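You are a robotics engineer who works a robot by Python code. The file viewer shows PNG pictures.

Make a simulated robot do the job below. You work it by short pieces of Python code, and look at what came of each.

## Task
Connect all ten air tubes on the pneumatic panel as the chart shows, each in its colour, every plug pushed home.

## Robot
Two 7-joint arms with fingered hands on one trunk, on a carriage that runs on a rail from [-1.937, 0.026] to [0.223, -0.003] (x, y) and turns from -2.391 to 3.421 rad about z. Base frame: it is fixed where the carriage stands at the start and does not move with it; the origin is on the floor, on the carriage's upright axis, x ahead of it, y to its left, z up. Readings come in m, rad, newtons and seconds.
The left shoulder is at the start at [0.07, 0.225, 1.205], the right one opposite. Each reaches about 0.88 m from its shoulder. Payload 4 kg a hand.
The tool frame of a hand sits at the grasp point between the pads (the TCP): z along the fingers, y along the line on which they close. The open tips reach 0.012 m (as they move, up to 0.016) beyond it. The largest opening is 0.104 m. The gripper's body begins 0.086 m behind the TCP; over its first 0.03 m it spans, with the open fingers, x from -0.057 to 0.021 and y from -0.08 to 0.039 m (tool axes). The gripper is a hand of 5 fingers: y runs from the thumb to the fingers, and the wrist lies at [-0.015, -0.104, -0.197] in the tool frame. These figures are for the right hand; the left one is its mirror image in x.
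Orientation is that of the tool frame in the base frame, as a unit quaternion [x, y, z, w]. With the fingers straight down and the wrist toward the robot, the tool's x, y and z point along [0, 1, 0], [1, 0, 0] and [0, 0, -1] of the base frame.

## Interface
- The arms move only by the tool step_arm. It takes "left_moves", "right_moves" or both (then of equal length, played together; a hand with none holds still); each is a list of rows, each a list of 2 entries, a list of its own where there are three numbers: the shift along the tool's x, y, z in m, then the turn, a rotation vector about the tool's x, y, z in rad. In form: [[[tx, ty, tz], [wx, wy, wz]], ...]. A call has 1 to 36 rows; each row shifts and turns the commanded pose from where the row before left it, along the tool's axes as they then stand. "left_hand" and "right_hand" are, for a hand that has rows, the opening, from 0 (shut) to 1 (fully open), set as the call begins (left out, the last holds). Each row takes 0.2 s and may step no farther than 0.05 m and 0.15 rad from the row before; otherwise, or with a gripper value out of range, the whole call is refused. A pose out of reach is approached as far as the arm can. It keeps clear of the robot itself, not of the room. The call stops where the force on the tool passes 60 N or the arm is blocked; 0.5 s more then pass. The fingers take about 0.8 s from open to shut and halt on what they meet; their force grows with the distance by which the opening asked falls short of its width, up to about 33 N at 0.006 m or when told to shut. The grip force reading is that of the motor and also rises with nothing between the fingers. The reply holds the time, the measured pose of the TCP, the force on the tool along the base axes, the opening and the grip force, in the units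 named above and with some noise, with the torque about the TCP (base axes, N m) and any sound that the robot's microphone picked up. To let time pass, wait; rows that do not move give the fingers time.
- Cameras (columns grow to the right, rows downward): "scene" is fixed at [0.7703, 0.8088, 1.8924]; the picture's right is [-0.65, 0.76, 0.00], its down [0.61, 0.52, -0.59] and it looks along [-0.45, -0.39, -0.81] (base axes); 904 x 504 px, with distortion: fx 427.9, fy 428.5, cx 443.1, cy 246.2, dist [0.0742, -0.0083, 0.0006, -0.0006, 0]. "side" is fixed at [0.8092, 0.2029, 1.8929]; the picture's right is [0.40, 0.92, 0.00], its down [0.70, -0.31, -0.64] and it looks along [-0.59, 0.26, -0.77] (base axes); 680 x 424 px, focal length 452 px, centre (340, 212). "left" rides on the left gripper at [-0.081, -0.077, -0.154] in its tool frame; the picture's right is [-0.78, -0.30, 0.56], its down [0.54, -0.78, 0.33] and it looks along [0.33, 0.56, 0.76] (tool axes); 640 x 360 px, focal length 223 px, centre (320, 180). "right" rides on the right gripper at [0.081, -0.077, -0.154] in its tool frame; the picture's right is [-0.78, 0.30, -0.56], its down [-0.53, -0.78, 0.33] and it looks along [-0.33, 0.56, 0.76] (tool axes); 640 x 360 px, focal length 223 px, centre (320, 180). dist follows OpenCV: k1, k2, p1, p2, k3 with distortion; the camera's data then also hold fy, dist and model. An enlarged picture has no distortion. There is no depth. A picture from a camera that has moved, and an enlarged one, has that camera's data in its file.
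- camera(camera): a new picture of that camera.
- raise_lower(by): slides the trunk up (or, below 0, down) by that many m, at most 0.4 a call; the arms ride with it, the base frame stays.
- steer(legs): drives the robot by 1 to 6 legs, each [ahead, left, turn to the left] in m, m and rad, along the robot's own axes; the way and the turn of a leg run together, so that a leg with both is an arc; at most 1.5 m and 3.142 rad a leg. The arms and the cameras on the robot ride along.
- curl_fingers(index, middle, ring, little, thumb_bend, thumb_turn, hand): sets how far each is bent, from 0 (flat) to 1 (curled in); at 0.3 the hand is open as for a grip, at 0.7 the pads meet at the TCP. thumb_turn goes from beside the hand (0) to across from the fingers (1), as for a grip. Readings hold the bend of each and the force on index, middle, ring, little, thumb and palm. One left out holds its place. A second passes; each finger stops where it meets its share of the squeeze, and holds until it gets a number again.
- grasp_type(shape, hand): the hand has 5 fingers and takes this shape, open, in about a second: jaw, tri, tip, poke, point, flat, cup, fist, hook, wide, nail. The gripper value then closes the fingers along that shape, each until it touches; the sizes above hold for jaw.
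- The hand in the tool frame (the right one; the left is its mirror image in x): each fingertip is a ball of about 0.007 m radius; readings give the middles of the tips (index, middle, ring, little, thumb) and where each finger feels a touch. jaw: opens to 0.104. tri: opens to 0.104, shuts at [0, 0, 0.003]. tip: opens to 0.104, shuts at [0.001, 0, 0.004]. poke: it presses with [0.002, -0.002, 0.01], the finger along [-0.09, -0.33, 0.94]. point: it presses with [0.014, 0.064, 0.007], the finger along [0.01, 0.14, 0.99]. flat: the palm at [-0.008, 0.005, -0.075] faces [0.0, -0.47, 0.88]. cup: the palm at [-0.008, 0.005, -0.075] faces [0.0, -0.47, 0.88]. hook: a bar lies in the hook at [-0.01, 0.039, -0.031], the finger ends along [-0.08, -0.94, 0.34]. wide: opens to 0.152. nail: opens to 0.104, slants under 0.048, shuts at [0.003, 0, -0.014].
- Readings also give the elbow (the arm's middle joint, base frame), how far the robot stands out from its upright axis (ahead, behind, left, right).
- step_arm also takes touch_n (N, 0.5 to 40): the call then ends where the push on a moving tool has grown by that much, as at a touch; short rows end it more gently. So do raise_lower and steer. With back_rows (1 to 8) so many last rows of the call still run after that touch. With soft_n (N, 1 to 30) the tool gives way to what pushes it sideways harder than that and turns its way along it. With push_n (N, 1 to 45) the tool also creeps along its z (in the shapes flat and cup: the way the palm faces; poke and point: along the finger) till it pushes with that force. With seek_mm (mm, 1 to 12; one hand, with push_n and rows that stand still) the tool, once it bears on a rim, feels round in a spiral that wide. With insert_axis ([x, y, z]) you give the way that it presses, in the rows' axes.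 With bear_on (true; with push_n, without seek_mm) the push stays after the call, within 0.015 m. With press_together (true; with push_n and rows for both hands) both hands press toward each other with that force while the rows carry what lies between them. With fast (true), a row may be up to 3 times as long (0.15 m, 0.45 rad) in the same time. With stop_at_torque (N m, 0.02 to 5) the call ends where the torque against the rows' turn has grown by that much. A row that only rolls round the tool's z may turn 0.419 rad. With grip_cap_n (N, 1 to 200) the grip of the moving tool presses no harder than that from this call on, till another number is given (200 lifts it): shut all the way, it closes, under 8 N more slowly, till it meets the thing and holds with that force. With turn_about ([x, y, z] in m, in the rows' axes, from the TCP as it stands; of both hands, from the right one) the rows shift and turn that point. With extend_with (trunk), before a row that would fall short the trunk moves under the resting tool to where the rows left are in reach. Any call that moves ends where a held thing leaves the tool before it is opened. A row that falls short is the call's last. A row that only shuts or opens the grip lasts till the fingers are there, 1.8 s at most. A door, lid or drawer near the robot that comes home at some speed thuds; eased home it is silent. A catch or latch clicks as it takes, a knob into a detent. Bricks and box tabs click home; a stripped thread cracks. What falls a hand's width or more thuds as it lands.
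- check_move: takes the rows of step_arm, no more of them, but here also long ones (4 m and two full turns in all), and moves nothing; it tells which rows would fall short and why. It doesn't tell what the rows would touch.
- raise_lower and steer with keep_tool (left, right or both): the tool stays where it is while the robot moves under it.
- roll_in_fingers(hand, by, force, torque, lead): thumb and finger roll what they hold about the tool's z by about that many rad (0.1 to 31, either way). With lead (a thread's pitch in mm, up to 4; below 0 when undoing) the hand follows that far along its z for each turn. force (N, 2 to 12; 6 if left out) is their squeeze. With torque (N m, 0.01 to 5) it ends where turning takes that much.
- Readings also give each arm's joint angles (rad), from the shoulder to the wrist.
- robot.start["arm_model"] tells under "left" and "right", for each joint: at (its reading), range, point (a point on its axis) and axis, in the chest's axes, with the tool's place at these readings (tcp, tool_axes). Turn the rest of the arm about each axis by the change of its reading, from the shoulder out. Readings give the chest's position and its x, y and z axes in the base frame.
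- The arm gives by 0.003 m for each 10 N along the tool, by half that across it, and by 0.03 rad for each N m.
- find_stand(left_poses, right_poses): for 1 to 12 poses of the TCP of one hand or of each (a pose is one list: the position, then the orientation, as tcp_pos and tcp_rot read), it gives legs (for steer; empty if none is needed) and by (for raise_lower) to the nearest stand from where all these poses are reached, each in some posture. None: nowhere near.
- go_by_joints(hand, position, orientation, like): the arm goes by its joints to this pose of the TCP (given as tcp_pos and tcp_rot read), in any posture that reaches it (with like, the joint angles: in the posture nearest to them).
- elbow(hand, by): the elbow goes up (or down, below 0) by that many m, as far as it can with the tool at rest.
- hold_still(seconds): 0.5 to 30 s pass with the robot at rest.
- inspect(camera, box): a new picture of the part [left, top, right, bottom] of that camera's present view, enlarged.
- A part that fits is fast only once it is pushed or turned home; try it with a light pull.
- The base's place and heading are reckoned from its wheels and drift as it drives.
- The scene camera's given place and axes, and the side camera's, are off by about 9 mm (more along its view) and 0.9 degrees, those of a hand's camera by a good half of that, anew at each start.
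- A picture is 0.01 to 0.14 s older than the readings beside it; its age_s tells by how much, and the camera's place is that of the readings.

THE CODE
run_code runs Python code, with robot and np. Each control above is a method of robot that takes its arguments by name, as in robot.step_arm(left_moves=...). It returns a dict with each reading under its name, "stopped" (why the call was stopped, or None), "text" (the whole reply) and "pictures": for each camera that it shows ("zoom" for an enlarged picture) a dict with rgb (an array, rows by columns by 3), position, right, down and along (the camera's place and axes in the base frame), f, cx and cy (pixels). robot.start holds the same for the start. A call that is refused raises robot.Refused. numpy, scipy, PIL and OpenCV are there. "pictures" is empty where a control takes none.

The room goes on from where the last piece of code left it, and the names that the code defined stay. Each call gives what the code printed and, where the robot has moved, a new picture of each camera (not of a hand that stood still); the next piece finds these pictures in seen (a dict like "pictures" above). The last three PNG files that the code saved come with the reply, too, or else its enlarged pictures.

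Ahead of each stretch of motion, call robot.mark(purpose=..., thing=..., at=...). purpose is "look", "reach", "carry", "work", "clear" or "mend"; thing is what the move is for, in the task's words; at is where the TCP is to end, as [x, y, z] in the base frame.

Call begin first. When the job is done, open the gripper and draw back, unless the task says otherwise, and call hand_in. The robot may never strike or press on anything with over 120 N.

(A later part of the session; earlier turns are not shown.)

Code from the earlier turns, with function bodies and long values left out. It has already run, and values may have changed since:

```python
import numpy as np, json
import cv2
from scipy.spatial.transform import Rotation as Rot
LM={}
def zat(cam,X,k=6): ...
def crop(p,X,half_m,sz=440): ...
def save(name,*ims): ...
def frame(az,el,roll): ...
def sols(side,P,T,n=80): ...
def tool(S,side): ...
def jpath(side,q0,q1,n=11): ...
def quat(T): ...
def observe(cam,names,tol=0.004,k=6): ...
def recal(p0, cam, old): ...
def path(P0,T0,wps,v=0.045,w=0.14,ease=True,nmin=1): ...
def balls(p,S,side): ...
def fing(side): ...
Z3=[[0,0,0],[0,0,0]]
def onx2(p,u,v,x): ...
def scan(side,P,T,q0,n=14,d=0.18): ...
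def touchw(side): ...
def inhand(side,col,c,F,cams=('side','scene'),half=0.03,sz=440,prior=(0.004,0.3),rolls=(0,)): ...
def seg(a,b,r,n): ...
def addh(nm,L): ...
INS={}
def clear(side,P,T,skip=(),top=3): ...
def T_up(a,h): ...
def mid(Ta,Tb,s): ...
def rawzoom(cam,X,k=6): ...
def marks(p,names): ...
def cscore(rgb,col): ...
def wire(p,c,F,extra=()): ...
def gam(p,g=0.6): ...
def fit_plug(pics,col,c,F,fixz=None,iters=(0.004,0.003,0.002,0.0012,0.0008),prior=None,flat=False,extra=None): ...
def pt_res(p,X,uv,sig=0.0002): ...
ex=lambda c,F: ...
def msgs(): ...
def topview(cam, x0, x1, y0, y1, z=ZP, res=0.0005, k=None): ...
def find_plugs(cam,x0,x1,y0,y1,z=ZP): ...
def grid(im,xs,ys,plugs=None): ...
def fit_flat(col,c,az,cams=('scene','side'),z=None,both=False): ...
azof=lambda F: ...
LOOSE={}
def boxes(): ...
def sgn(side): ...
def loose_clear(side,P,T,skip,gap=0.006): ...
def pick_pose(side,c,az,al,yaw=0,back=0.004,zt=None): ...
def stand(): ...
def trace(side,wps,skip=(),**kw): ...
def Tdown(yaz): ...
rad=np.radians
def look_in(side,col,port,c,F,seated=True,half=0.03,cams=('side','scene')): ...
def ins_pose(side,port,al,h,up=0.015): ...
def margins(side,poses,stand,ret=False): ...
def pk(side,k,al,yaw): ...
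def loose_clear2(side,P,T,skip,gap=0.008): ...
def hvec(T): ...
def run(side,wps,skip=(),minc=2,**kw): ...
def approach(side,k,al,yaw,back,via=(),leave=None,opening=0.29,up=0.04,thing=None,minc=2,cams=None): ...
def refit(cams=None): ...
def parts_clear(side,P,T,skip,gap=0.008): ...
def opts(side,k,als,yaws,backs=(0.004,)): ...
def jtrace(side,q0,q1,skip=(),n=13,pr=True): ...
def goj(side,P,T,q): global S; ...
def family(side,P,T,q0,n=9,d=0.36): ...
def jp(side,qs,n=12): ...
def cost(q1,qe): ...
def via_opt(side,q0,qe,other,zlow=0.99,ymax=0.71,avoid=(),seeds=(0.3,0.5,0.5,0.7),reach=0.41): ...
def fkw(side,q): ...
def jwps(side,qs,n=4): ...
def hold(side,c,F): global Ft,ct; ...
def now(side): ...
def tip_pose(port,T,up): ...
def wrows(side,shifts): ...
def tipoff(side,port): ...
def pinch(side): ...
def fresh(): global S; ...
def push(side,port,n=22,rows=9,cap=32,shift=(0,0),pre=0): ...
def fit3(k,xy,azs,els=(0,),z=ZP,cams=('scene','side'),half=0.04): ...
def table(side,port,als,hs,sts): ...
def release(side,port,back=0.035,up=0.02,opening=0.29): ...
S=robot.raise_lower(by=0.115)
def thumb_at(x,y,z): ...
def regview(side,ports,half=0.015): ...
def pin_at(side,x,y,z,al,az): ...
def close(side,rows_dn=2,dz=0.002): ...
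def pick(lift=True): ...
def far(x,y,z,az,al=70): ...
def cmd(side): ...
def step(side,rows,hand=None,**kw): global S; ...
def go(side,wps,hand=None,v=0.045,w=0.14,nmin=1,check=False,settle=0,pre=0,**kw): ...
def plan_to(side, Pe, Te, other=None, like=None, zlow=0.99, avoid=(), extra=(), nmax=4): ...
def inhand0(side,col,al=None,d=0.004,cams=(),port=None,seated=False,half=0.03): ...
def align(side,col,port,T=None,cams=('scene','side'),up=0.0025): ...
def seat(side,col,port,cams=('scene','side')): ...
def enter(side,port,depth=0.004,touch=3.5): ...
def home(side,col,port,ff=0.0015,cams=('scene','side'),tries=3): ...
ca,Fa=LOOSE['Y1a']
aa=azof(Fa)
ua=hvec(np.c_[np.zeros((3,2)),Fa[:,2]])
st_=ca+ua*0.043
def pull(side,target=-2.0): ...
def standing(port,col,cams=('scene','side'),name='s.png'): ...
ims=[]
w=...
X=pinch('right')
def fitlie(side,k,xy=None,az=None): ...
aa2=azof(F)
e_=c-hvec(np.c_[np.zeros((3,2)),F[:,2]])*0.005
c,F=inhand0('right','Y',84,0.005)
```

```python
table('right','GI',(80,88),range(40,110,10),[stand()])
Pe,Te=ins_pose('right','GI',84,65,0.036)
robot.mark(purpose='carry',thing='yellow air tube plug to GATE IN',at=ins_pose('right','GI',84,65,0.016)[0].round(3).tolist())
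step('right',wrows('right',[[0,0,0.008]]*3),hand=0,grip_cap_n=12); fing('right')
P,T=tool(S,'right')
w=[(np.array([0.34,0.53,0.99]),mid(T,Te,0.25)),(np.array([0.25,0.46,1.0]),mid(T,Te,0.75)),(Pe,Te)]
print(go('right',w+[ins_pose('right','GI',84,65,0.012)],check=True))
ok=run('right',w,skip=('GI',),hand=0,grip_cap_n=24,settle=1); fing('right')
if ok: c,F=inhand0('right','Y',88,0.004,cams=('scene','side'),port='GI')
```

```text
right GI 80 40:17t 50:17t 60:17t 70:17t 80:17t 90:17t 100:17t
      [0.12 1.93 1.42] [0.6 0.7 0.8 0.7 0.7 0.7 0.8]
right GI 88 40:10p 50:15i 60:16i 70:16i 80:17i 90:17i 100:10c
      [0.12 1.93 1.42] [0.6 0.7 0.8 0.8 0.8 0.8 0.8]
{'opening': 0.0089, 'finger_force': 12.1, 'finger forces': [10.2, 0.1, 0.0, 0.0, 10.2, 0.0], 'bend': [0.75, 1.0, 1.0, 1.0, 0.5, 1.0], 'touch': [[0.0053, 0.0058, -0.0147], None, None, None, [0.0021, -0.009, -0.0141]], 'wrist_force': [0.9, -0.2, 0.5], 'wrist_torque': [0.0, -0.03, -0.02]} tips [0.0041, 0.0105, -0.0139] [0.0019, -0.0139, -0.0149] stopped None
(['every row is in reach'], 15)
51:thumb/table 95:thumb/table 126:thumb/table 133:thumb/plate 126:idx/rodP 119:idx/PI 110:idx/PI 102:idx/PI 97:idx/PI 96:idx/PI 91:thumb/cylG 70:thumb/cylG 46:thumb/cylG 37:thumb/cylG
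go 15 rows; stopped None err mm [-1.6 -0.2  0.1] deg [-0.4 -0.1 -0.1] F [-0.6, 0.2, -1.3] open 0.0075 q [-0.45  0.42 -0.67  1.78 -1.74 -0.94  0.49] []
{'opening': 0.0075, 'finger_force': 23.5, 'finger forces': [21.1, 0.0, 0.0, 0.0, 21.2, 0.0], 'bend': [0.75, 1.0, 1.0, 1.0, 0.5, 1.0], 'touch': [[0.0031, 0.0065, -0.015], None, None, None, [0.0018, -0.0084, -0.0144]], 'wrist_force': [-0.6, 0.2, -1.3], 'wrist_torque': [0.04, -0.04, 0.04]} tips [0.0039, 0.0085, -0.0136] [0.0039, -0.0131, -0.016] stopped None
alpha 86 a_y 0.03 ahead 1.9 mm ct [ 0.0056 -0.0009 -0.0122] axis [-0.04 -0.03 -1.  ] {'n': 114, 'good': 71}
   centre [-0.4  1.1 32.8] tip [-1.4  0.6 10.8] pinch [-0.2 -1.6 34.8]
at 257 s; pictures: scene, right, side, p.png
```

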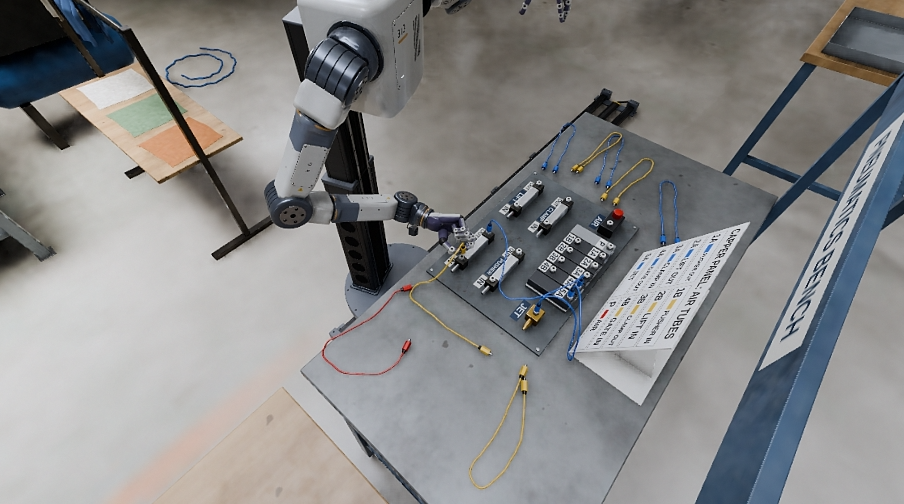

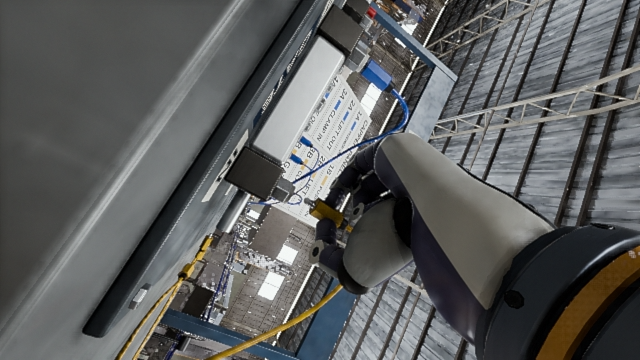

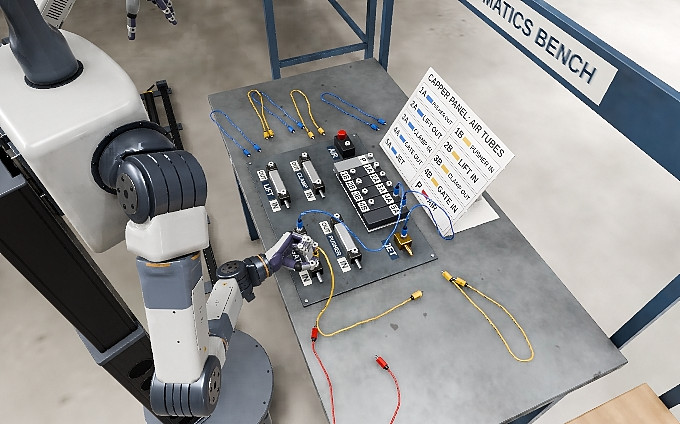

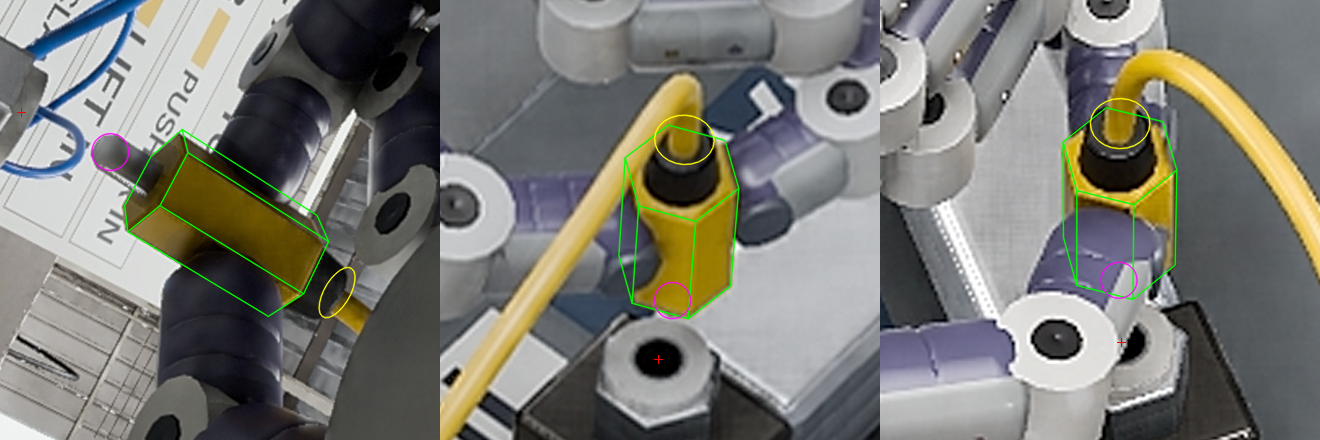

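```python
c,F=align('right','Y','GI')
ok=seat('right','Y','GI')
if ok:
    sn=home('right','Y','GI'); print(sn)
    if sn: pull('right'); INS['GI']='Y'; LOOSE.pop('Y1a',None); c,F=inhand0('right','Y',cams=('scene','side'),port='GI',seated=True)
```

```text
go 3 rows; stopped None err mm [ 0.9 -0.1 -0.9] deg [-0.3 -0.   0.1] F [0.4, -0.6, -0.8] open 0.007 q [-0.44  0.42 -0.68  1.75 -1.75 -0.95  0.52] []
alpha 84 a_y 0.00 ahead 1.3 mm ct [ 0.0051  0.0001 -0.0129] axis [-0.01 -0.01 -1.  ] {'n': 121, 'good': 68}
   centre [ 0.7  0.3 24.2] tip [0.6 0.1 2.2] pinch [ 1.4 -2.2 25.6]
enter None tip [-1.2  1.2 -1.7] F [-0.3, 0.8, 2.8] [20.7, 0.0, 0.0, 0.0, 20.5, 0.1]
alpha 83 a_y -0.07 ahead 2.9 mm ct [ 0.0055 -0.0007 -0.0129] axis [ 0.07 -0.02 -1.  ] {'n': 120, 'good': 70}
   centre [-0.3  1.  19.9] tip [ 1.3  0.6 -2. ] pinch [-0.2 -0.5 22.9]
None [-1.1, 0.2, 6.3]
alpha 83 a_y -0.05 ahead 3.4 mm ct [ 0.0057 -0.0008 -0.0132] axis [ 0.05 -0.01 -1.  ] {'n': 124, 'good': 85}
   centre [-0.7  0.5 17.6] tip [ 0.3  0.3 -4.4] pinch [-1.6 -0.8 21. ]
push None [1.2, 0.4, 18.3] [29.9, 0.0, 0.0, 0.0, 31.0, 0.0] 0.0052 pinch off [ 0.5 -1.8 13.8] ['heard: snap']
alpha 82 a_y -0.07 ahead 1.3 mm ct [ 0.0022  0.0012 -0.0128] axis [ 0.07  0.   -1.  ] {'n': 100, 'good': 66}
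   centre [-0.6  0.5 12.5] tip [ 1.   0.6 -9.5] pinch [ 0.5 -1.8 13.8]
True
pull [-0.5, 0.9, -5.7] None pinch rose 6.4
alpha 81 a_y -0.05 ahead -1.7 mm ct [ 0.0015  0.0017 -0.0138] axis [ 0.07  0.02 -1.  ] {'n': 131, 'good': 66}
   centre [-0.5  0.1 21.8] tip [ 1.1  0.5 -0.2] pinch [ 1.4 -2.3 20.2]
at 265 s; pictures: scene, right, side, p.png
```

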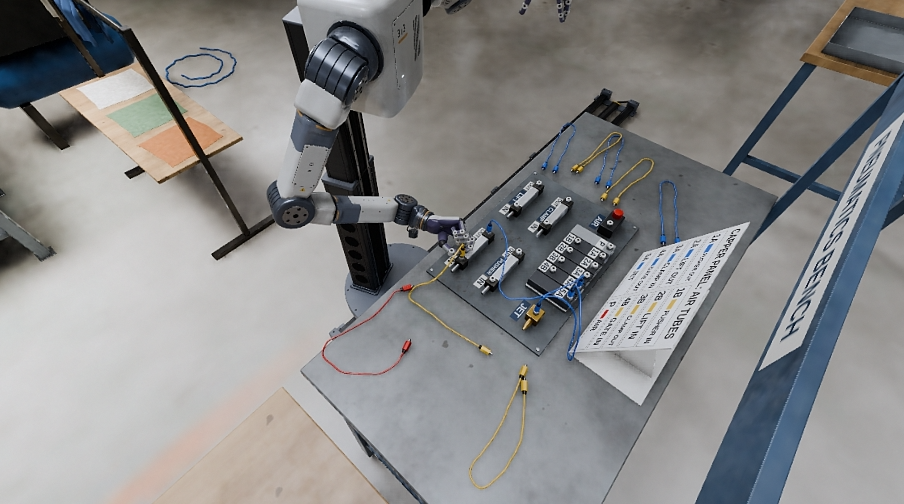

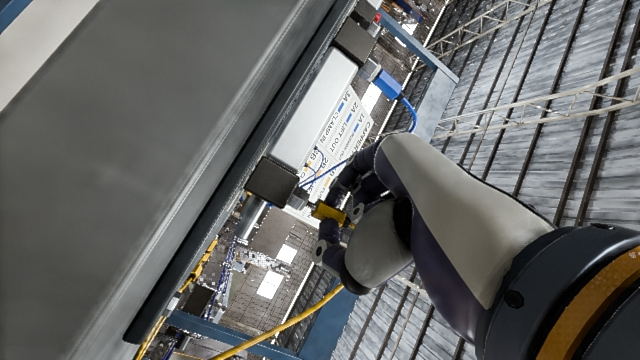

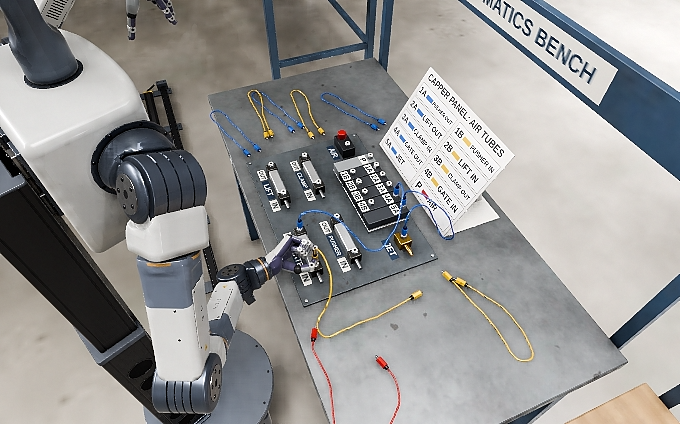

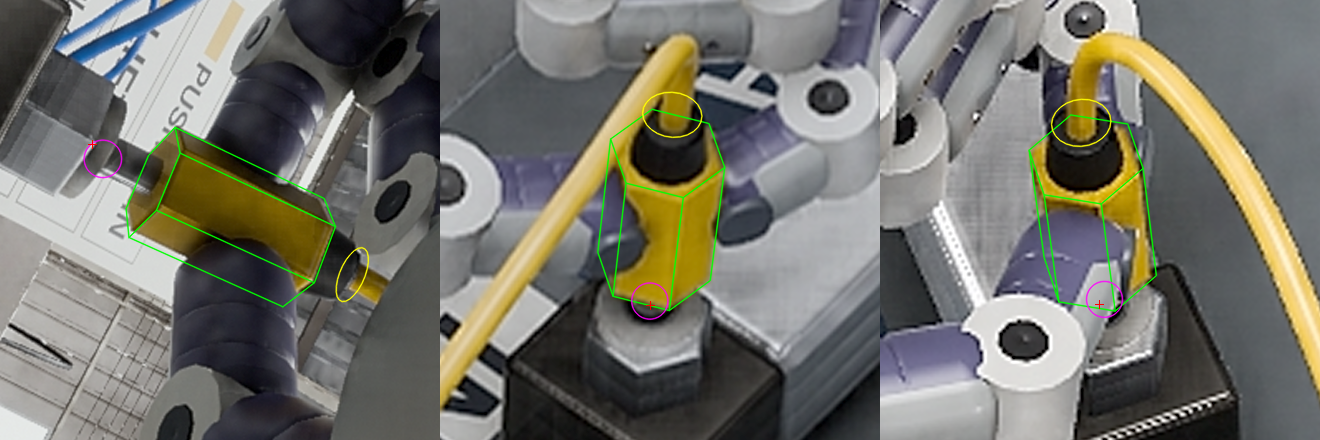

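```python
def pull(side,n=2.0,rows=5):
    P,T=tool(S,side); z0=pinch(side)[2]
    step(side,[Z3]*rows,push_n=n,insert_axis=(T.T@[0,0,1.]).tolist()); print('pull',S[side+'_wrist_force'],S['stopped'],'pinch rose',np.round((pinch(side)[2]-z0)*1e3,1),msgs())
INS.pop('GI',None)
c,F=inhand0('right','Y',cams=('scene','side'),port='GI')
robot.mark(purpose='work',thing='yellow plug into port GATE IN',at=(tool(S,'right')[0]-[0,0,0.01]).round(3).tolist())
ok=seat('right','Y','GI')
if ok:
    sn=home('right','Y','GI'); print(sn)
    if sn: pull('right'); INS['GI']='Y'; c,F=inhand0('right','Y',cams=('scene','side'),port='GI',seated=True)
```

```text
alpha 80 a_y -0.06 ahead -1.9 mm ct [ 0.0013  0.0017 -0.0137] axis [ 0.09  0.03 -1.  ] {'n': 121, 'good': 69}
   centre [-0.4  0.2 22. ] tip [1.6 0.9 0.1] pinch [ 1.4 -2.3 20.2]
enter touch tip [-0.4  0.9  0.5] F [-2.2, 2.1, -0.8] [32.3, 0.0, 0.0, 0.1, 29.0, 0.1]
alpha 81 a_y -0.10 ahead 3.4 mm ct [ 0.0051  0.0012 -0.0129] axis [ 0.11  0.   -0.99] {'n': 132, 'good': 79}
   centre [-1.8  0.3 18.5] tip [ 0.7  0.3 -3.3] pinch [-1.  -2.1 22. ]
touch [-3.4, 2.7, -0.9]
alpha 83 a_y -0.10 ahead 2.7 mm ct [ 0.0046  0.0007 -0.0133] axis [ 0.09 -0.02 -1.  ] {'n': 119, 'good': 72}
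   centre [-0.7  0.7 18.9] tip [ 1.3  0.3 -3. ] pinch [-0.2 -1.2 21.8]
push None [-6.5, 2.9, 20.6] [31.0, 0.0, 0.0, 0.0, 28.0, 0.0] 0.0053 pinch off [-2.9  0.8 17.9] []
alpha 81 a_y -0.24 ahead 1.0 mm ct [ 0.0012  0.0007 -0.0153] axis [ 0.23 -0.05 -0.97] {'n': 137, 'good': 71}
   centre [-3.8  0.9 16.6] tip [ 1.3 -0.2 -4.7] pinch [-2.9  0.8 17.9]
lean [-0.24   0.048]
push None [-9.1, 3.8, 20.9] [33.9, 0.0, 0.1, 0.0, 24.7, 0.0] 0.0057 pinch off [ 1.3 -3.  12.8] ['heard: snap']
alpha 82 a_y -0.02 ahead 0.0 mm ct [ 0.0003  0.0025 -0.0134] axis [ 0.02  0.02 -1.  ] {'n': 105, 'good': 64}
   centre [ 0.4  0.2 12.8] tip [ 0.9  0.6 -9.2] pinch [ 1.3 -3.  12.8]
True
pull [-8.0, 3.8, -6.0] None pinch rose 2.8 []
alpha 81 a_y 0.14 ahead 2.1 mm ct [ 0.0042  0.0013 -0.0146] axis [-0.11  0.1  -0.99] {'n': 130, 'good': 65}
   centre [ 2.4 -1.1 13.6] tip [-0.   1.1 -8.2] pinch [ 3.1 -0.7 15.6]
at 273 s; pictures: scene, right, side, p.png
```

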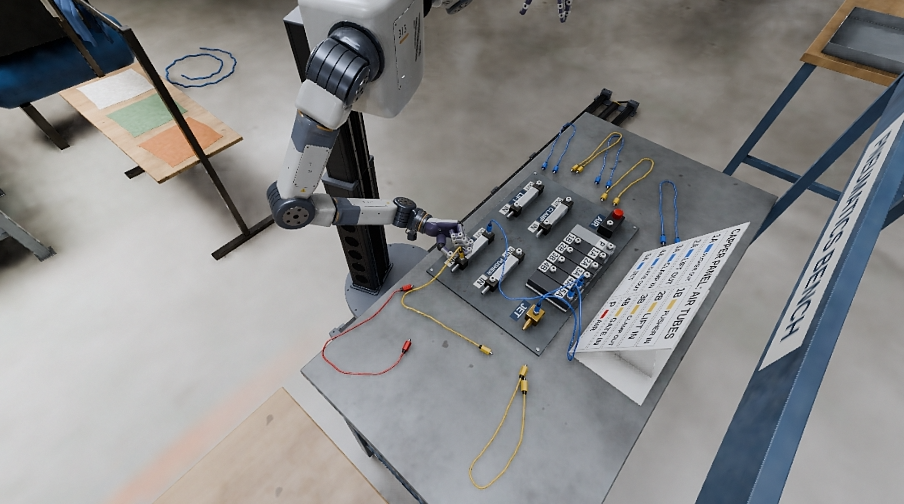

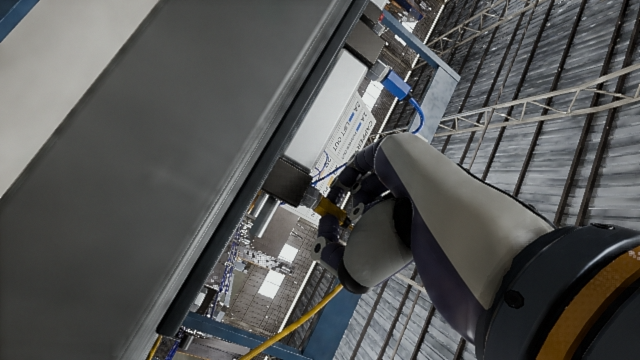

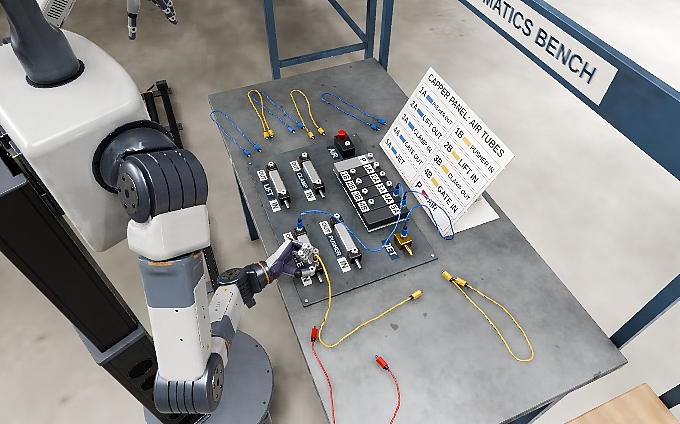

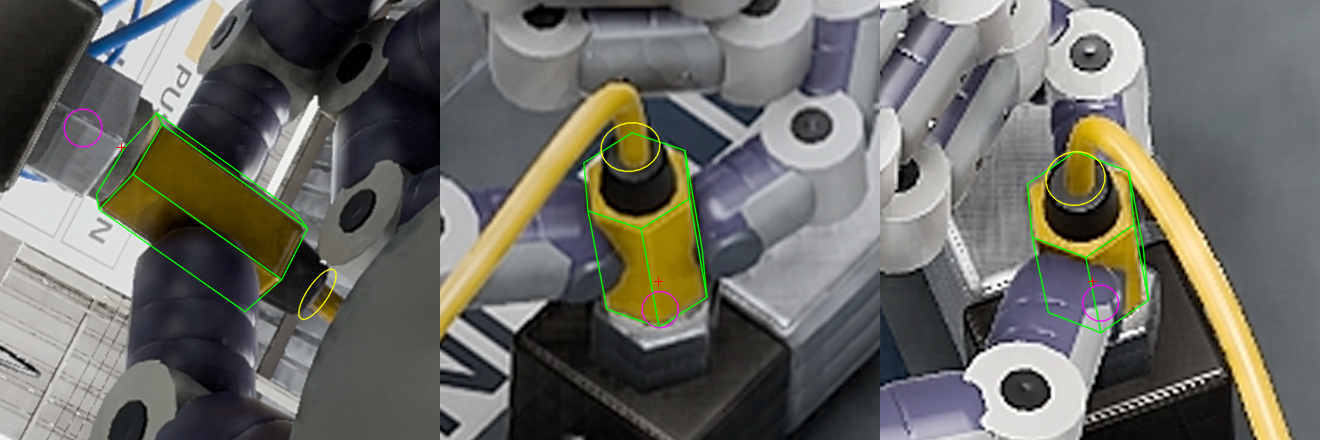

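```python
def pull(side,target=-2.0):
    f0=np.array(S[side+'_wrist_force']); z0=pinch(side)[2]; d=max(0.001,f0[2]/2.4e3); lat=np.r_[f0[:2]/4e3,0]; n=int(np.ceil(d/0.005))
    step(side,wrows(side,[lat/n+[0,0,d/n]]*n)+[Z3]*2); f1=np.array(S[side+'_wrist_force']); k=np.clip((f0[2]-f1[2])/d,1.4e3,2.4e3)
    if f1[2]>target+0.8: step(side,wrows(side,[np.r_[f1[:2]/4e3,(f1[2]-target)/k]])+[Z3]*2)
    print('pull',f0,f1,S[side+'_wrist_force'],'k',round(k),'pinch rose',np.round((pinch(side)[2]-z0)*1e3,1))
sn=push('right','GI',n=17,rows=5,shift=(-0.0022,0.001))
c,F=inhand0('right','Y',cams=('scene','side'),port='GI',seated=True)
pull('right')
c,F=inhand0('right','Y',cams=('scene','side'),port='GI',seated=True)
```

```text
push None [-6.0, 1.6, 16.0] [32.6, 0.1, 0.1, 0.1, 29.1, 0.0] 0.0058 pinch off [ 1.6 -0.1 12.1] []
alpha 83 a_y -0.01 ahead 0.3 mm ct [ 0.0013  0.0025 -0.015 ] axis [ 0.01  0.02 -1.  ] {'n': 113, 'good': 60}
   centre [-0.2  0.3 11.8] tip [  0.    0.7 -10.2] pinch [ 1.6 -0.1 12.1]
pull [-6.   1.6 16. ] [-5.6  2.2  2.6] [-2.3, 0.0, 0.6] k 2010 pinch rose 1.0
alpha 83 a_y -0.03 ahead 0.5 mm ct [ 0.0018  0.0018 -0.0139] axis [ 0.02  0.01 -1.  ] {'n': 104, 'good': 60}
   centre [ 0.4  0.2 12.6] tip [ 0.9  0.4 -9.4] pinch [ 0.5 -1.8 13.1]
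at 276 s; pictures: scene, side, p.png
```

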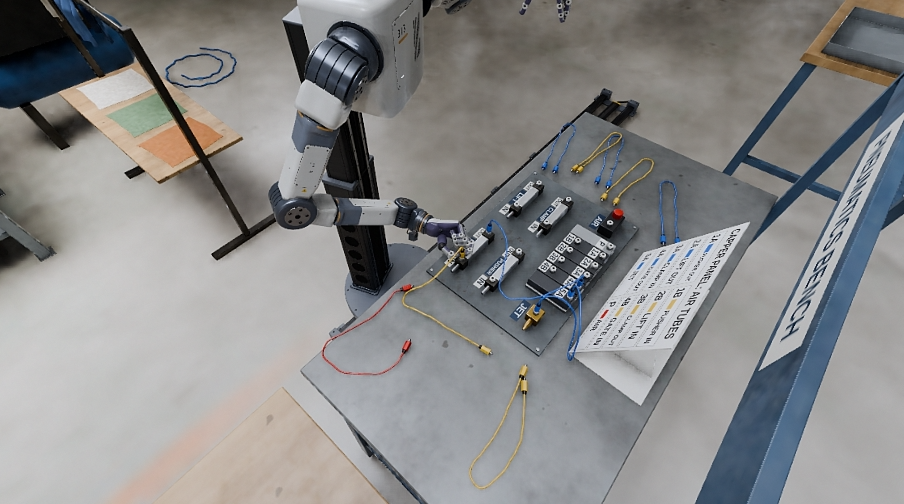

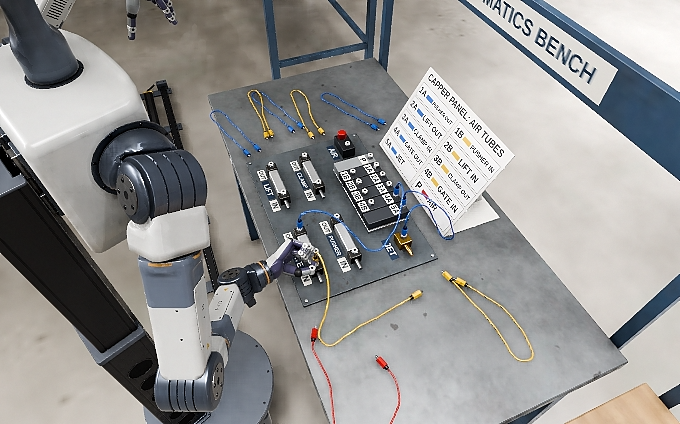

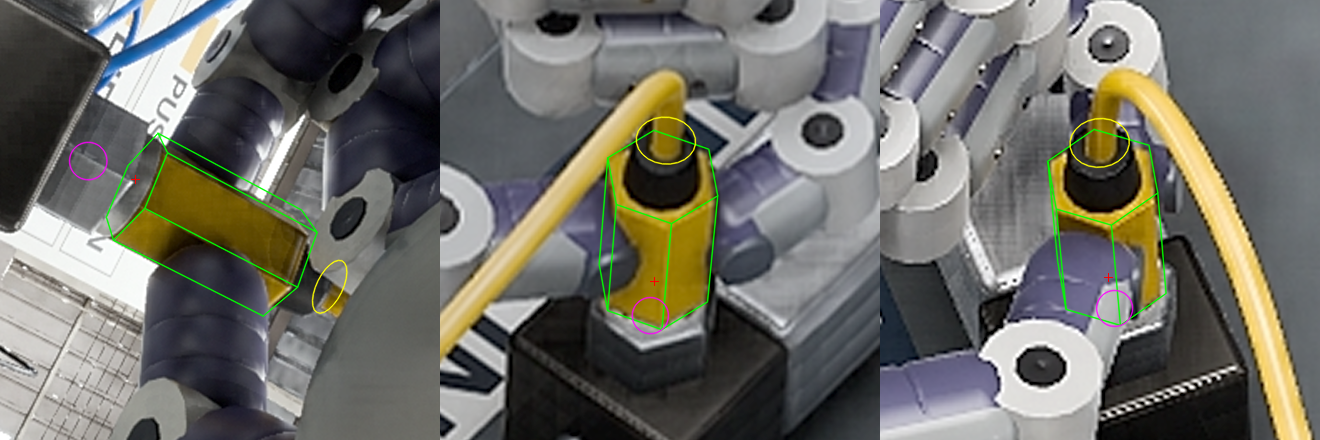

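```python
P,T=tool(S,'right'); h_=hvec(T)
Pg,Tg=ins_pose('right','GO',76,68,0.018)
w=[(P-h_*0.035+[0,0,0.006],T),(Pg-hvec(Tg)*0.04+[0.01,0,0.004],Tg),(Pg-hvec(Tg)*0.02,Tg),(Pg,Tg)]
robot.mark(purpose='clear',thing='plug in GATE IN',at=w[0][0].round(3).tolist()); step('right',[Z3]*2,hand=0.29)
robot.mark(purpose='mend',thing='blue plug in GATE OUT',at=Pg.round(3).tolist())
ok=run('right',w,skip=('GI*','GO*'),v=0.02,settle=1)
standing('GI','Y'); print(np.round((pinch('right')-LM['GO'])*1e3,1))
if ok:
    step('right',[Z3]*5,hand=0,grip_cap_n=32); fing('right')
    c,F=inhand0('right','B',76,0.004,cams=('scene','side'),port='GO',seated=True)
    sn=push('right','GO',n=20,rows=6)
    c,F=inhand0('right','B',cams=('scene','side'),port='GO',seated=True)
```

```text
16:idx/cylG 19:idx/cylG 21:idx/cylG 22:idx/cylG 23:idx/cylG 24:idx/cylG 25:idx/cylG 28:idx/cylG 23:idx/cylG 19:thumb/cylG 19:thumb/cylG
go 12 rows; stopped None err mm [ 1.3  0.3 -2.5] deg [ 0.  -0.1  0.5] F [-0.1, 0.2, -0.3] open 0.0306 q [-0.28  0.19 -0.78  1.64 -1.6  -0.87  0.32] []
GI centre [ 0.4  0.2 12.4] [-0.01 -0.01 -1.  ] {'n': 115, 'good': 92}
[ 1.2  0.6 16.2]
{'opening': 0.0059, 'finger_force': 32.4, 'finger forces': [29.7, 0.1, 0.0, 0.0, 29.7, 0.0], 'bend': [0.75, 1.0, 1.0, 1.0, 0.5, 1.0], 'touch': [[0.0041, 0.0061, -0.014], None, None, None, [0.0025, -0.0074, -0.0151]], 'wrist_force': [0.2, 0.2, 1.3], 'wrist_torque': [0.04, -0.02, -0.01]} tips [0.0037, 0.009, -0.014] [0.0026, -0.0125, -0.0157] stopped None
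alpha 77 a_y 0.00 ahead 0.5 mm ct [ 0.0036  0.0003 -0.0144] axis [-0.   -0.01 -1.  ] {'n': 135, 'good': 80}
   centre [ 0.6  0.6 14.8] tip [ 0.5  0.2 -7.2] pinch [ 2.4 -0.5 15.3]
push None [-0.7, 0.5, 17.6] [28.7, 0.0, 0.0, 0.0, 30.7, 0.0] 0.0058 pinch off [-0.7 -1.5 13.3] []
alpha 76 a_y -0.09 ahead 0.5 mm ct [ 0.0014  0.0005 -0.0121] axis [ 0.08 -0.03 -1.  ] {'n': 128, 'good': 69}
   centre [-1.   0.9 12.7] tip [ 0.8  0.2 -9.3] pinch [-0.7 -1.5 13.3]
at 284 s; pictures: scene, right, side, s.png, p.png
```

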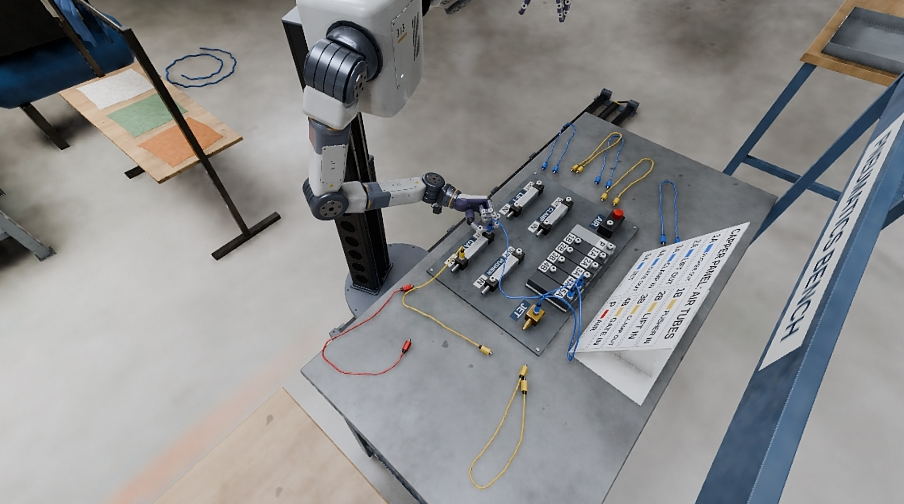

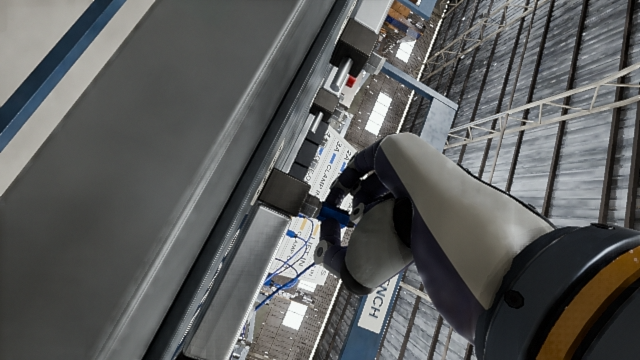

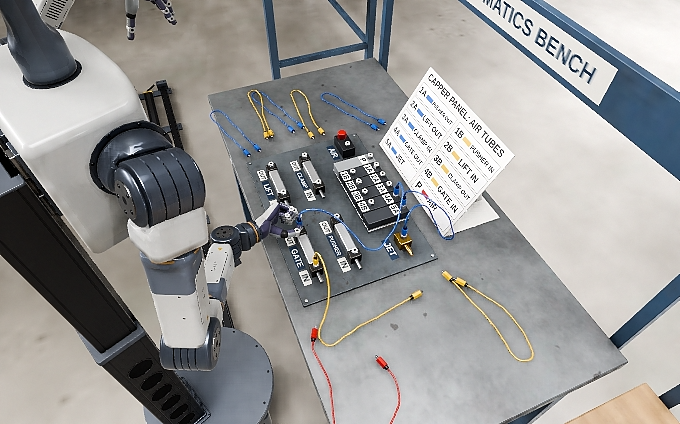

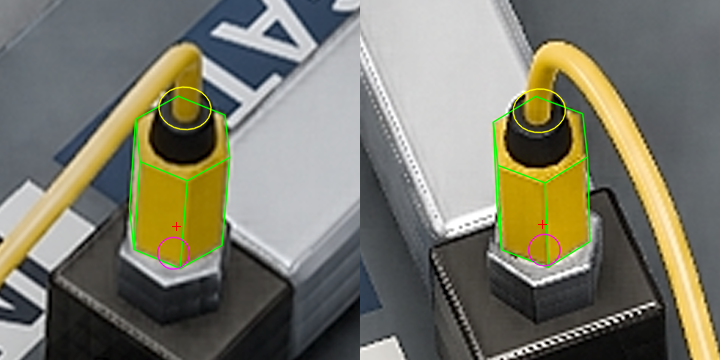

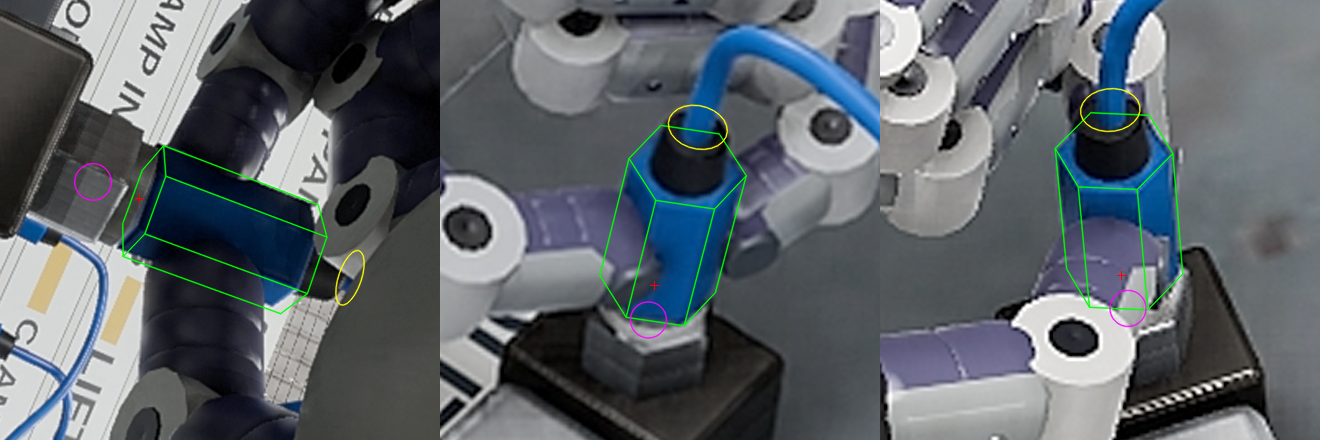

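```python
sn=push('right','GO',n=21,rows=3,shift=(0.0016,-0.0006))
c,F=inhand0('right','B',cams=('scene','side'),port='GO',seated=True)
pull('right',-1.5)
c,F=inhand0('right','B',cams=('scene','side'),port='GO',seated=True)
out,im,xs,ys=find_plugs('scene',0.0,0.56,0.28,0.80); print(out); im2=topview('side',0.0,0.56,0.28,0.80)[0]
save('t.png',*[cv2.resize(grid(i,xs,ys),None,fx=0.7,fy=0.7,interpolation=cv2.INTER_AREA) for i in(im,im2)])
```

```text
push None [-1.9, 2.1, 20.4] [30.4, 0.1, 0.0, 0.0, 30.3, 0.0] 0.0058 pinch off [-0.5 -0.9 12. ] []
alpha 75 a_y -0.09 ahead -0.7 mm ct [ 0.0001 -0.0001 -0.0142] axis [ 0.08 -0.01 -1.  ] {'n': 112, 'good': 63}
   centre [-0.8  0.6 12.6] tip [ 1.1  0.3 -9.3] pinch [-0.5 -0.9 12. ]
pull [-1.9  2.1 20.4] [-3.1  3.2  3.3] [-3.4, 1.6, -0.1] k 2012 pinch rose 0.3
alpha 76 a_y -0.05 ahead -0.3 mm ct [ 0.0028  0.001  -0.0146] axis [ 0.05 -0.02 -1.  ] {'n': 113, 'good': 67}
   centre [-0.1  0.8 12.5] tip [ 1.1  0.4 -9.5] pinch [ 1.7 -0.3 12.3]
[('B', array([0.0208, 0.6934, 0.865 ]), 2565), ('B', array([0.0674, 0.6954, 0.865 ]), 1441), ('B', array([0.1185, 0.648 , 0.865 ]), 2793), ('B', array([0.1689, 0.6497, 0.865 ]), 1069), ('B', array([0.1767, 0.6187, 0.865 ]), 1145), ('B', array([0.2303, 0.616 , 0.865 ]), 1173), ('B', array([0.0236, 0.3803, 0.865 ]), 1943), ('Y', array([0.1871, 0.6579, 0.865 ]), 3839), ('Y', array([0.2158, 0.6517, 0.865 ]), 1956), ('Y', array([0.1588, 0.3757, 0.865 ]), 2171), ('R', array([0.4791, 0.4535, 0.865 ]), 1620), ('R', array([0.3539, 0.3348, 0.865 ]), 1861)]
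at 287 s; pictures: scene, side, p.png, t.png
```

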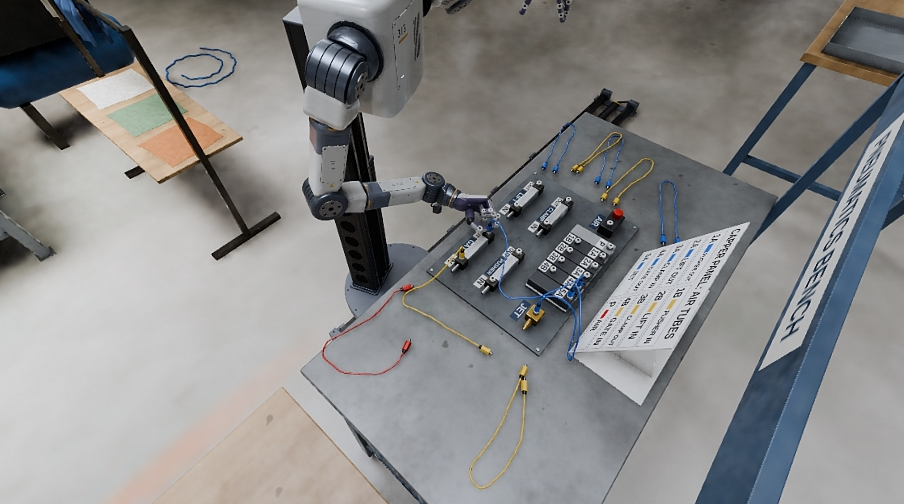

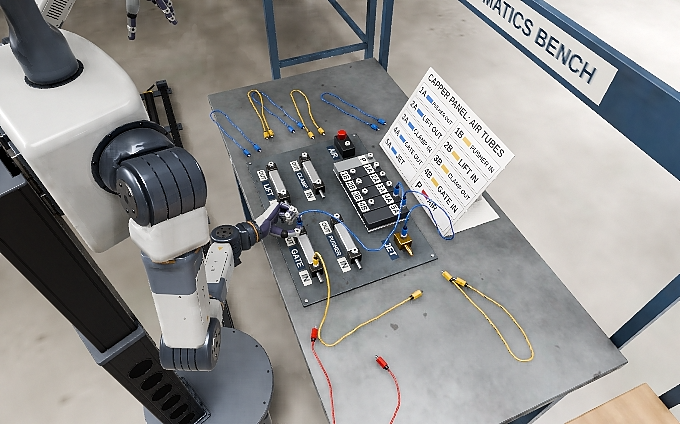

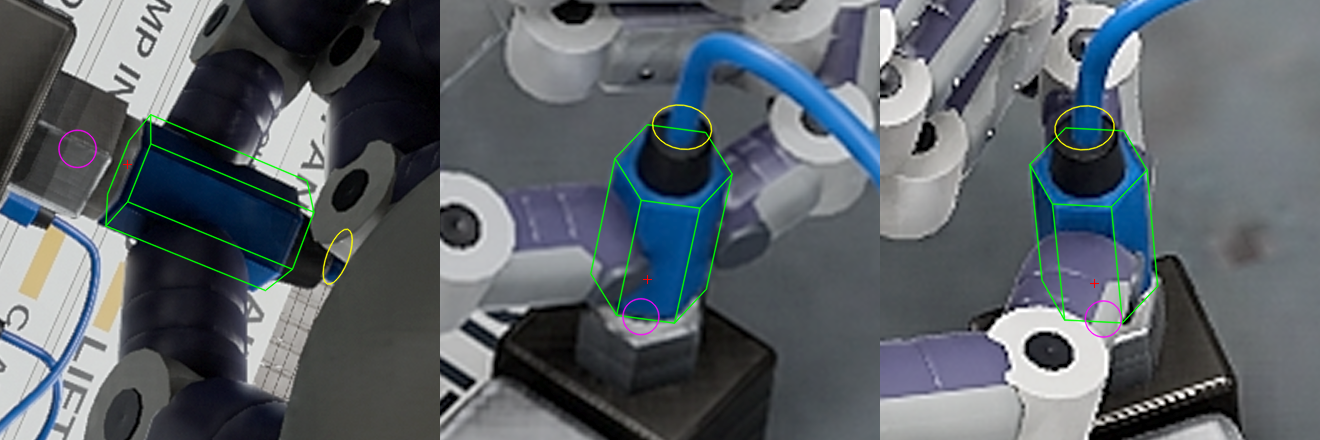

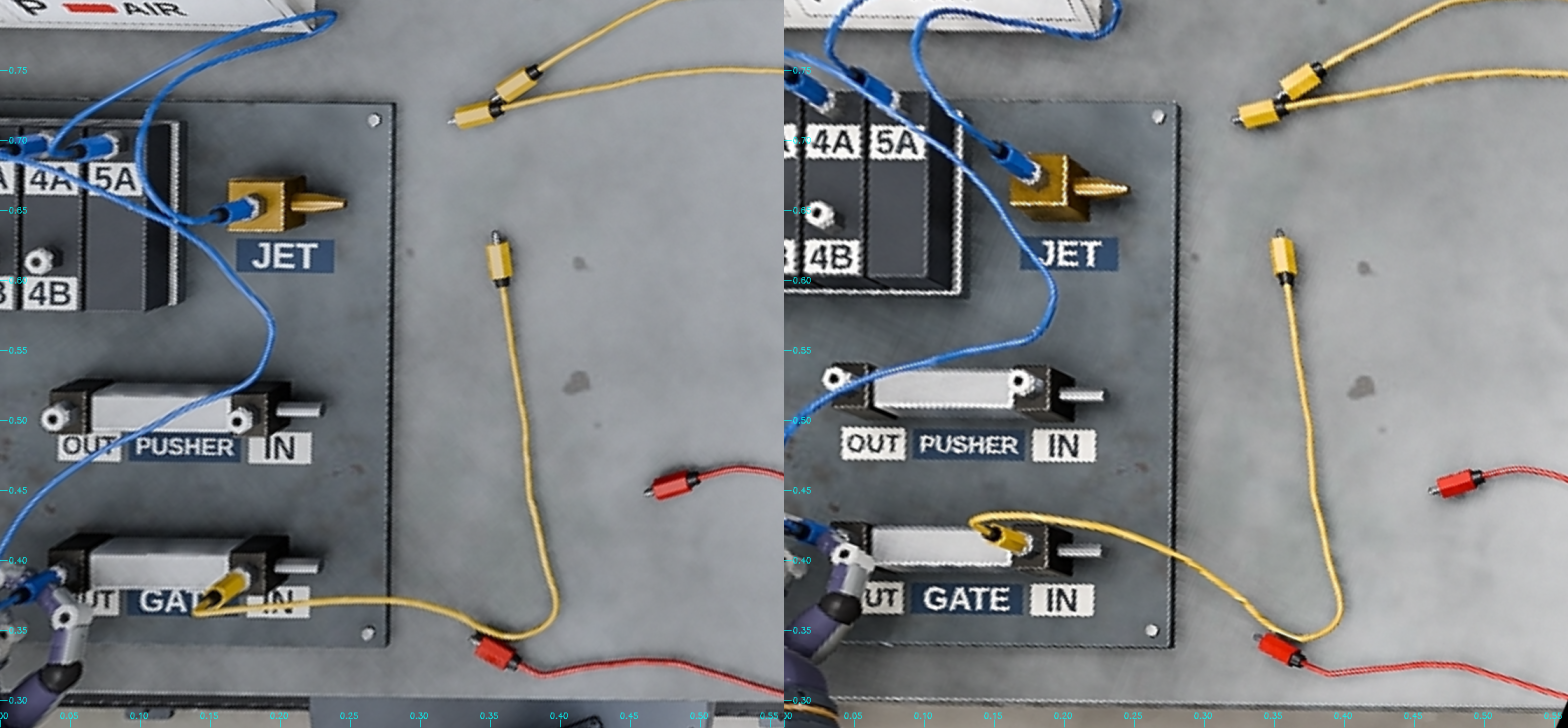

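```python
fit3('Y1b',(0.357,0.613),96); fit3('R1',(0.354,0.335),145); fit3('R2',(0.481,0.453),200)
sts=[stand(),(stand()[0],stand()[1],1.33)]
table('right','B4',(55,62,68),range(10,170,15),sts[:1])
table('right','B4',(-40,-50),range(45,240,15),sts[:1])
for al in(60,-57):
    ps=[pk('right','Y1b',al,y) for y in(-20,0,20)]; print(al,clear('right',*ps[1]))
    for s in sts: print(al,np.round(s,2),np.round(margins('right',ps,s),2))
```

```text
Y1b [0.3579 0.6147 0.8676] az 97 el 2 {'n': 140, 'good': 122}
R1 [0.3548 0.3359 0.8671] az 152 el -2 {'n': 139, 'good': 107}
R2 [0.481  0.4544 0.8662] az 197 el 0 {'n': 135, 'good': 113}
right B4 55 10:18t 25:18t 40:18t 55:12i 70:6c 85:8i 100:8i 115:11i 130:17i 145:18t 160:18t
      [0.12 1.93 1.42] [0.4 0.5 0.7 0.9 1.  1.  1.1 1.1 1.1 0.9 0.5]
right B4 62 10:2c 25:17t 40:17t 55:12i 70:4c 85:7i 100:8i 115:3c 130:17i 145:17t 160:17t
      [0.12 1.93 1.42] [0.4 0.5 0.6 0.8 0.9 1.  1.1 1.1 1.1 0.9 0.5]
right B4 68 10:-14c 25:9c 40:17i 55:8c 70:1c 85:7i 100:7i 115:-11c 130:16c 145:17t 160:5c
      [0.12 1.93 1.42] [0.2 0.4 0.6 0.8 0.9 1.  1.1 1.1 1.1 0.8 0.3]
right B4 -40 45:12l 60:12r 75:12t 90:12t 105:11l 120:11l 135:11l 150:11l 165:11l 180:11l 195:11l 210:-1p 225:-11p
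      [0.12 1.93 1.42] [-1.  -1.   0.3  0.4  0.4  0.5  0.7  0.8  0.9  1.1  1.1  1.   0.8]
right B4 -50 45:3l 60:5l 75:6l 90:5l 105:2l 120:1l 135:1l 150:1l 165:1l 180:1l 195:1l 210:-4p 225:-17p
      [0.12 1.93 1.42] [-1.  -1.   0.3  0.4  0.5  0.5  0.6  0.7  0.9  1.1  1.1  0.9  0.6]
60 [(1, 'ring', 'table'), (1, 'thumb', 'table'), (2, 'idx', 'table')]
60 [0.12 1.93 1.42] [0.48 0.6  0.76]
60 [0.12 1.93 1.33] [0.44 0.42 0.71]
-57 [(1, 'thumb', 'table'), (1, 'idx', 'table'), (21, 'mid', 'table')]
-57 [0.12 1.93 1.42] [1.19 1.11 0.86]
-57 [0.12 1.93 1.33] [0.9  1.07 1.2 ]
at 287 s; pictures: 1189_zoom.png, 1191_zoom.png, 1193_zoom.png
```

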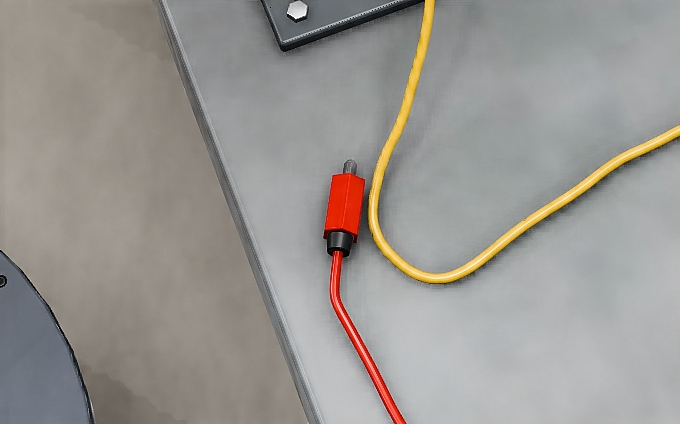

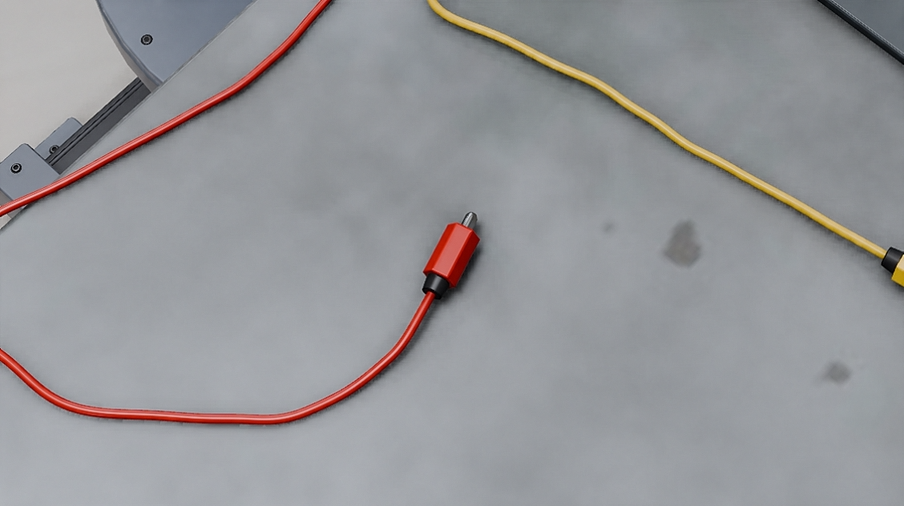

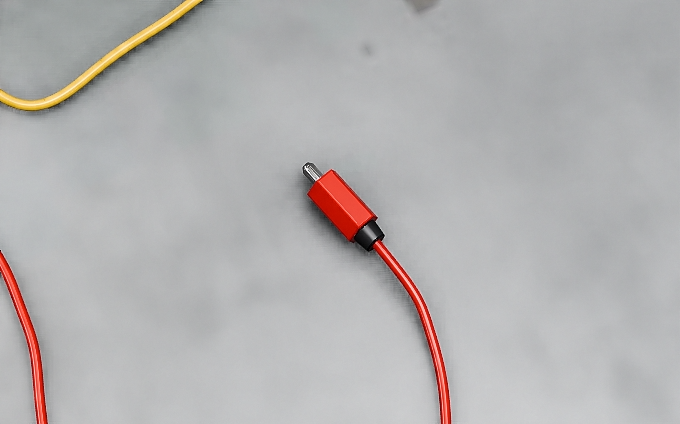

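```python
Pp,Tp=pk('right','Y1b',63,10)
for q,e in sols('right',Pp+[0,0,0.04],Tp,200): print(np.round(q,2),np.round(e,2))
print()
for q,e in sols('right',*ins_pose('right','B4',62,40,0.036),200): print(np.round(q,2),np.round(e,2))
P,T=tool(S,'right'); w0=(P-hvec(T)*0.03+[0,0,0.02],T)
Pp,Tp=pick_pose('right',LOOSE['Y1b'][0],rad(97),rad(63),rad(10),0.005)
w=[w0,(np.array([0.14,0.37,1.04]),mid(T,Tp,0.3)),(np.array([0.31,0.52,1.0]),mid(T,Tp,0.8)),(Pp+[0,0,0.04],Tp)]
print(go('right',w,check=True)); trace('right',w,('GO*',))
Pe,Te=ins_pose('right','B4',62,40,0.036)
w2=[(Pp,Tp),(Pp+[-0.02,-0.02,0.12],mid(Tp,Te,0.1)),(np.array([0.2,0.55,1.07]),mid(Tp,Te,0.55)),(np.array([0.08,0.6,1.03]),mid(Tp,Te,0.95)),(Pe,Te)]
P_,T_=cmd('right'); rows=[]
for p_,t_ in w+w2: rows.append([(T_.T@(p_-P_)).tolist(),Rot.from_matrix(T_.T@t_).as_rotvec().tolist()]); P_,T_=p_,t_
print(robot.check_move(right_moves=rows)['text'])
```

```text
[-0.03  0.17  0.13  1.58 -0.51 -1.16  1.81] [0.36 0.17 1.08]
[ 1.36 -0.24  2.53  1.58 -2.51  0.4   1.59] [0.13 0.42 1.33]
[ 1.02  0.94 -1.97  1.58 -2.78  1.26 -0.03] [0.49 0.41 1.3 ]
[ 0.02 -0.04  0.35  1.58  2.52  1.03 -1.54] [0.29 0.17 1.08]

[ 0.42  0.17 -0.88  1.28 -0.77 -1.26  0.32] [0.3  0.3  1.12]
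[ 0.47  0.21 -0.98  1.28  2.44  1.3  -2.77] [0.3  0.32 1.12]
[ 1.29  0.1  -2.42  1.28 -2.75  1.45 -1.9 ] [0.21 0.45 1.31]
(['every row is in reach'], 22)
31:idx/cylG 54:thumb/cylG 76:thumb/cylG 96:thumb/cylG 106:thumb/GI* 108:thumb/GI* 107:thumb/GI* 102:thumb/GI* 94:thumb/GI* 86:thumb/GI* 78:thumb/GI* 70:thumb/GI* 67:thumb/GI* 68:thumb/GI* 76:thumb/GI* 91:thumb/GI* 106:thumb/GI* 107:thumb/rodP 96:thumb/rodP 79:thumb/plate 54:thumb/table 41:thumb/table
every row is in reach
right fingertips at the last pose, as now bent (base frame): [[0.06, 0.631, 0.954], [0.042, 0.6, 0.986], [0.044, 0.599, 1.004], [0.046, 0.6, 1.017], [0.074, 0.613, 0.957]]
at 287 s; pictures: scene, side
```

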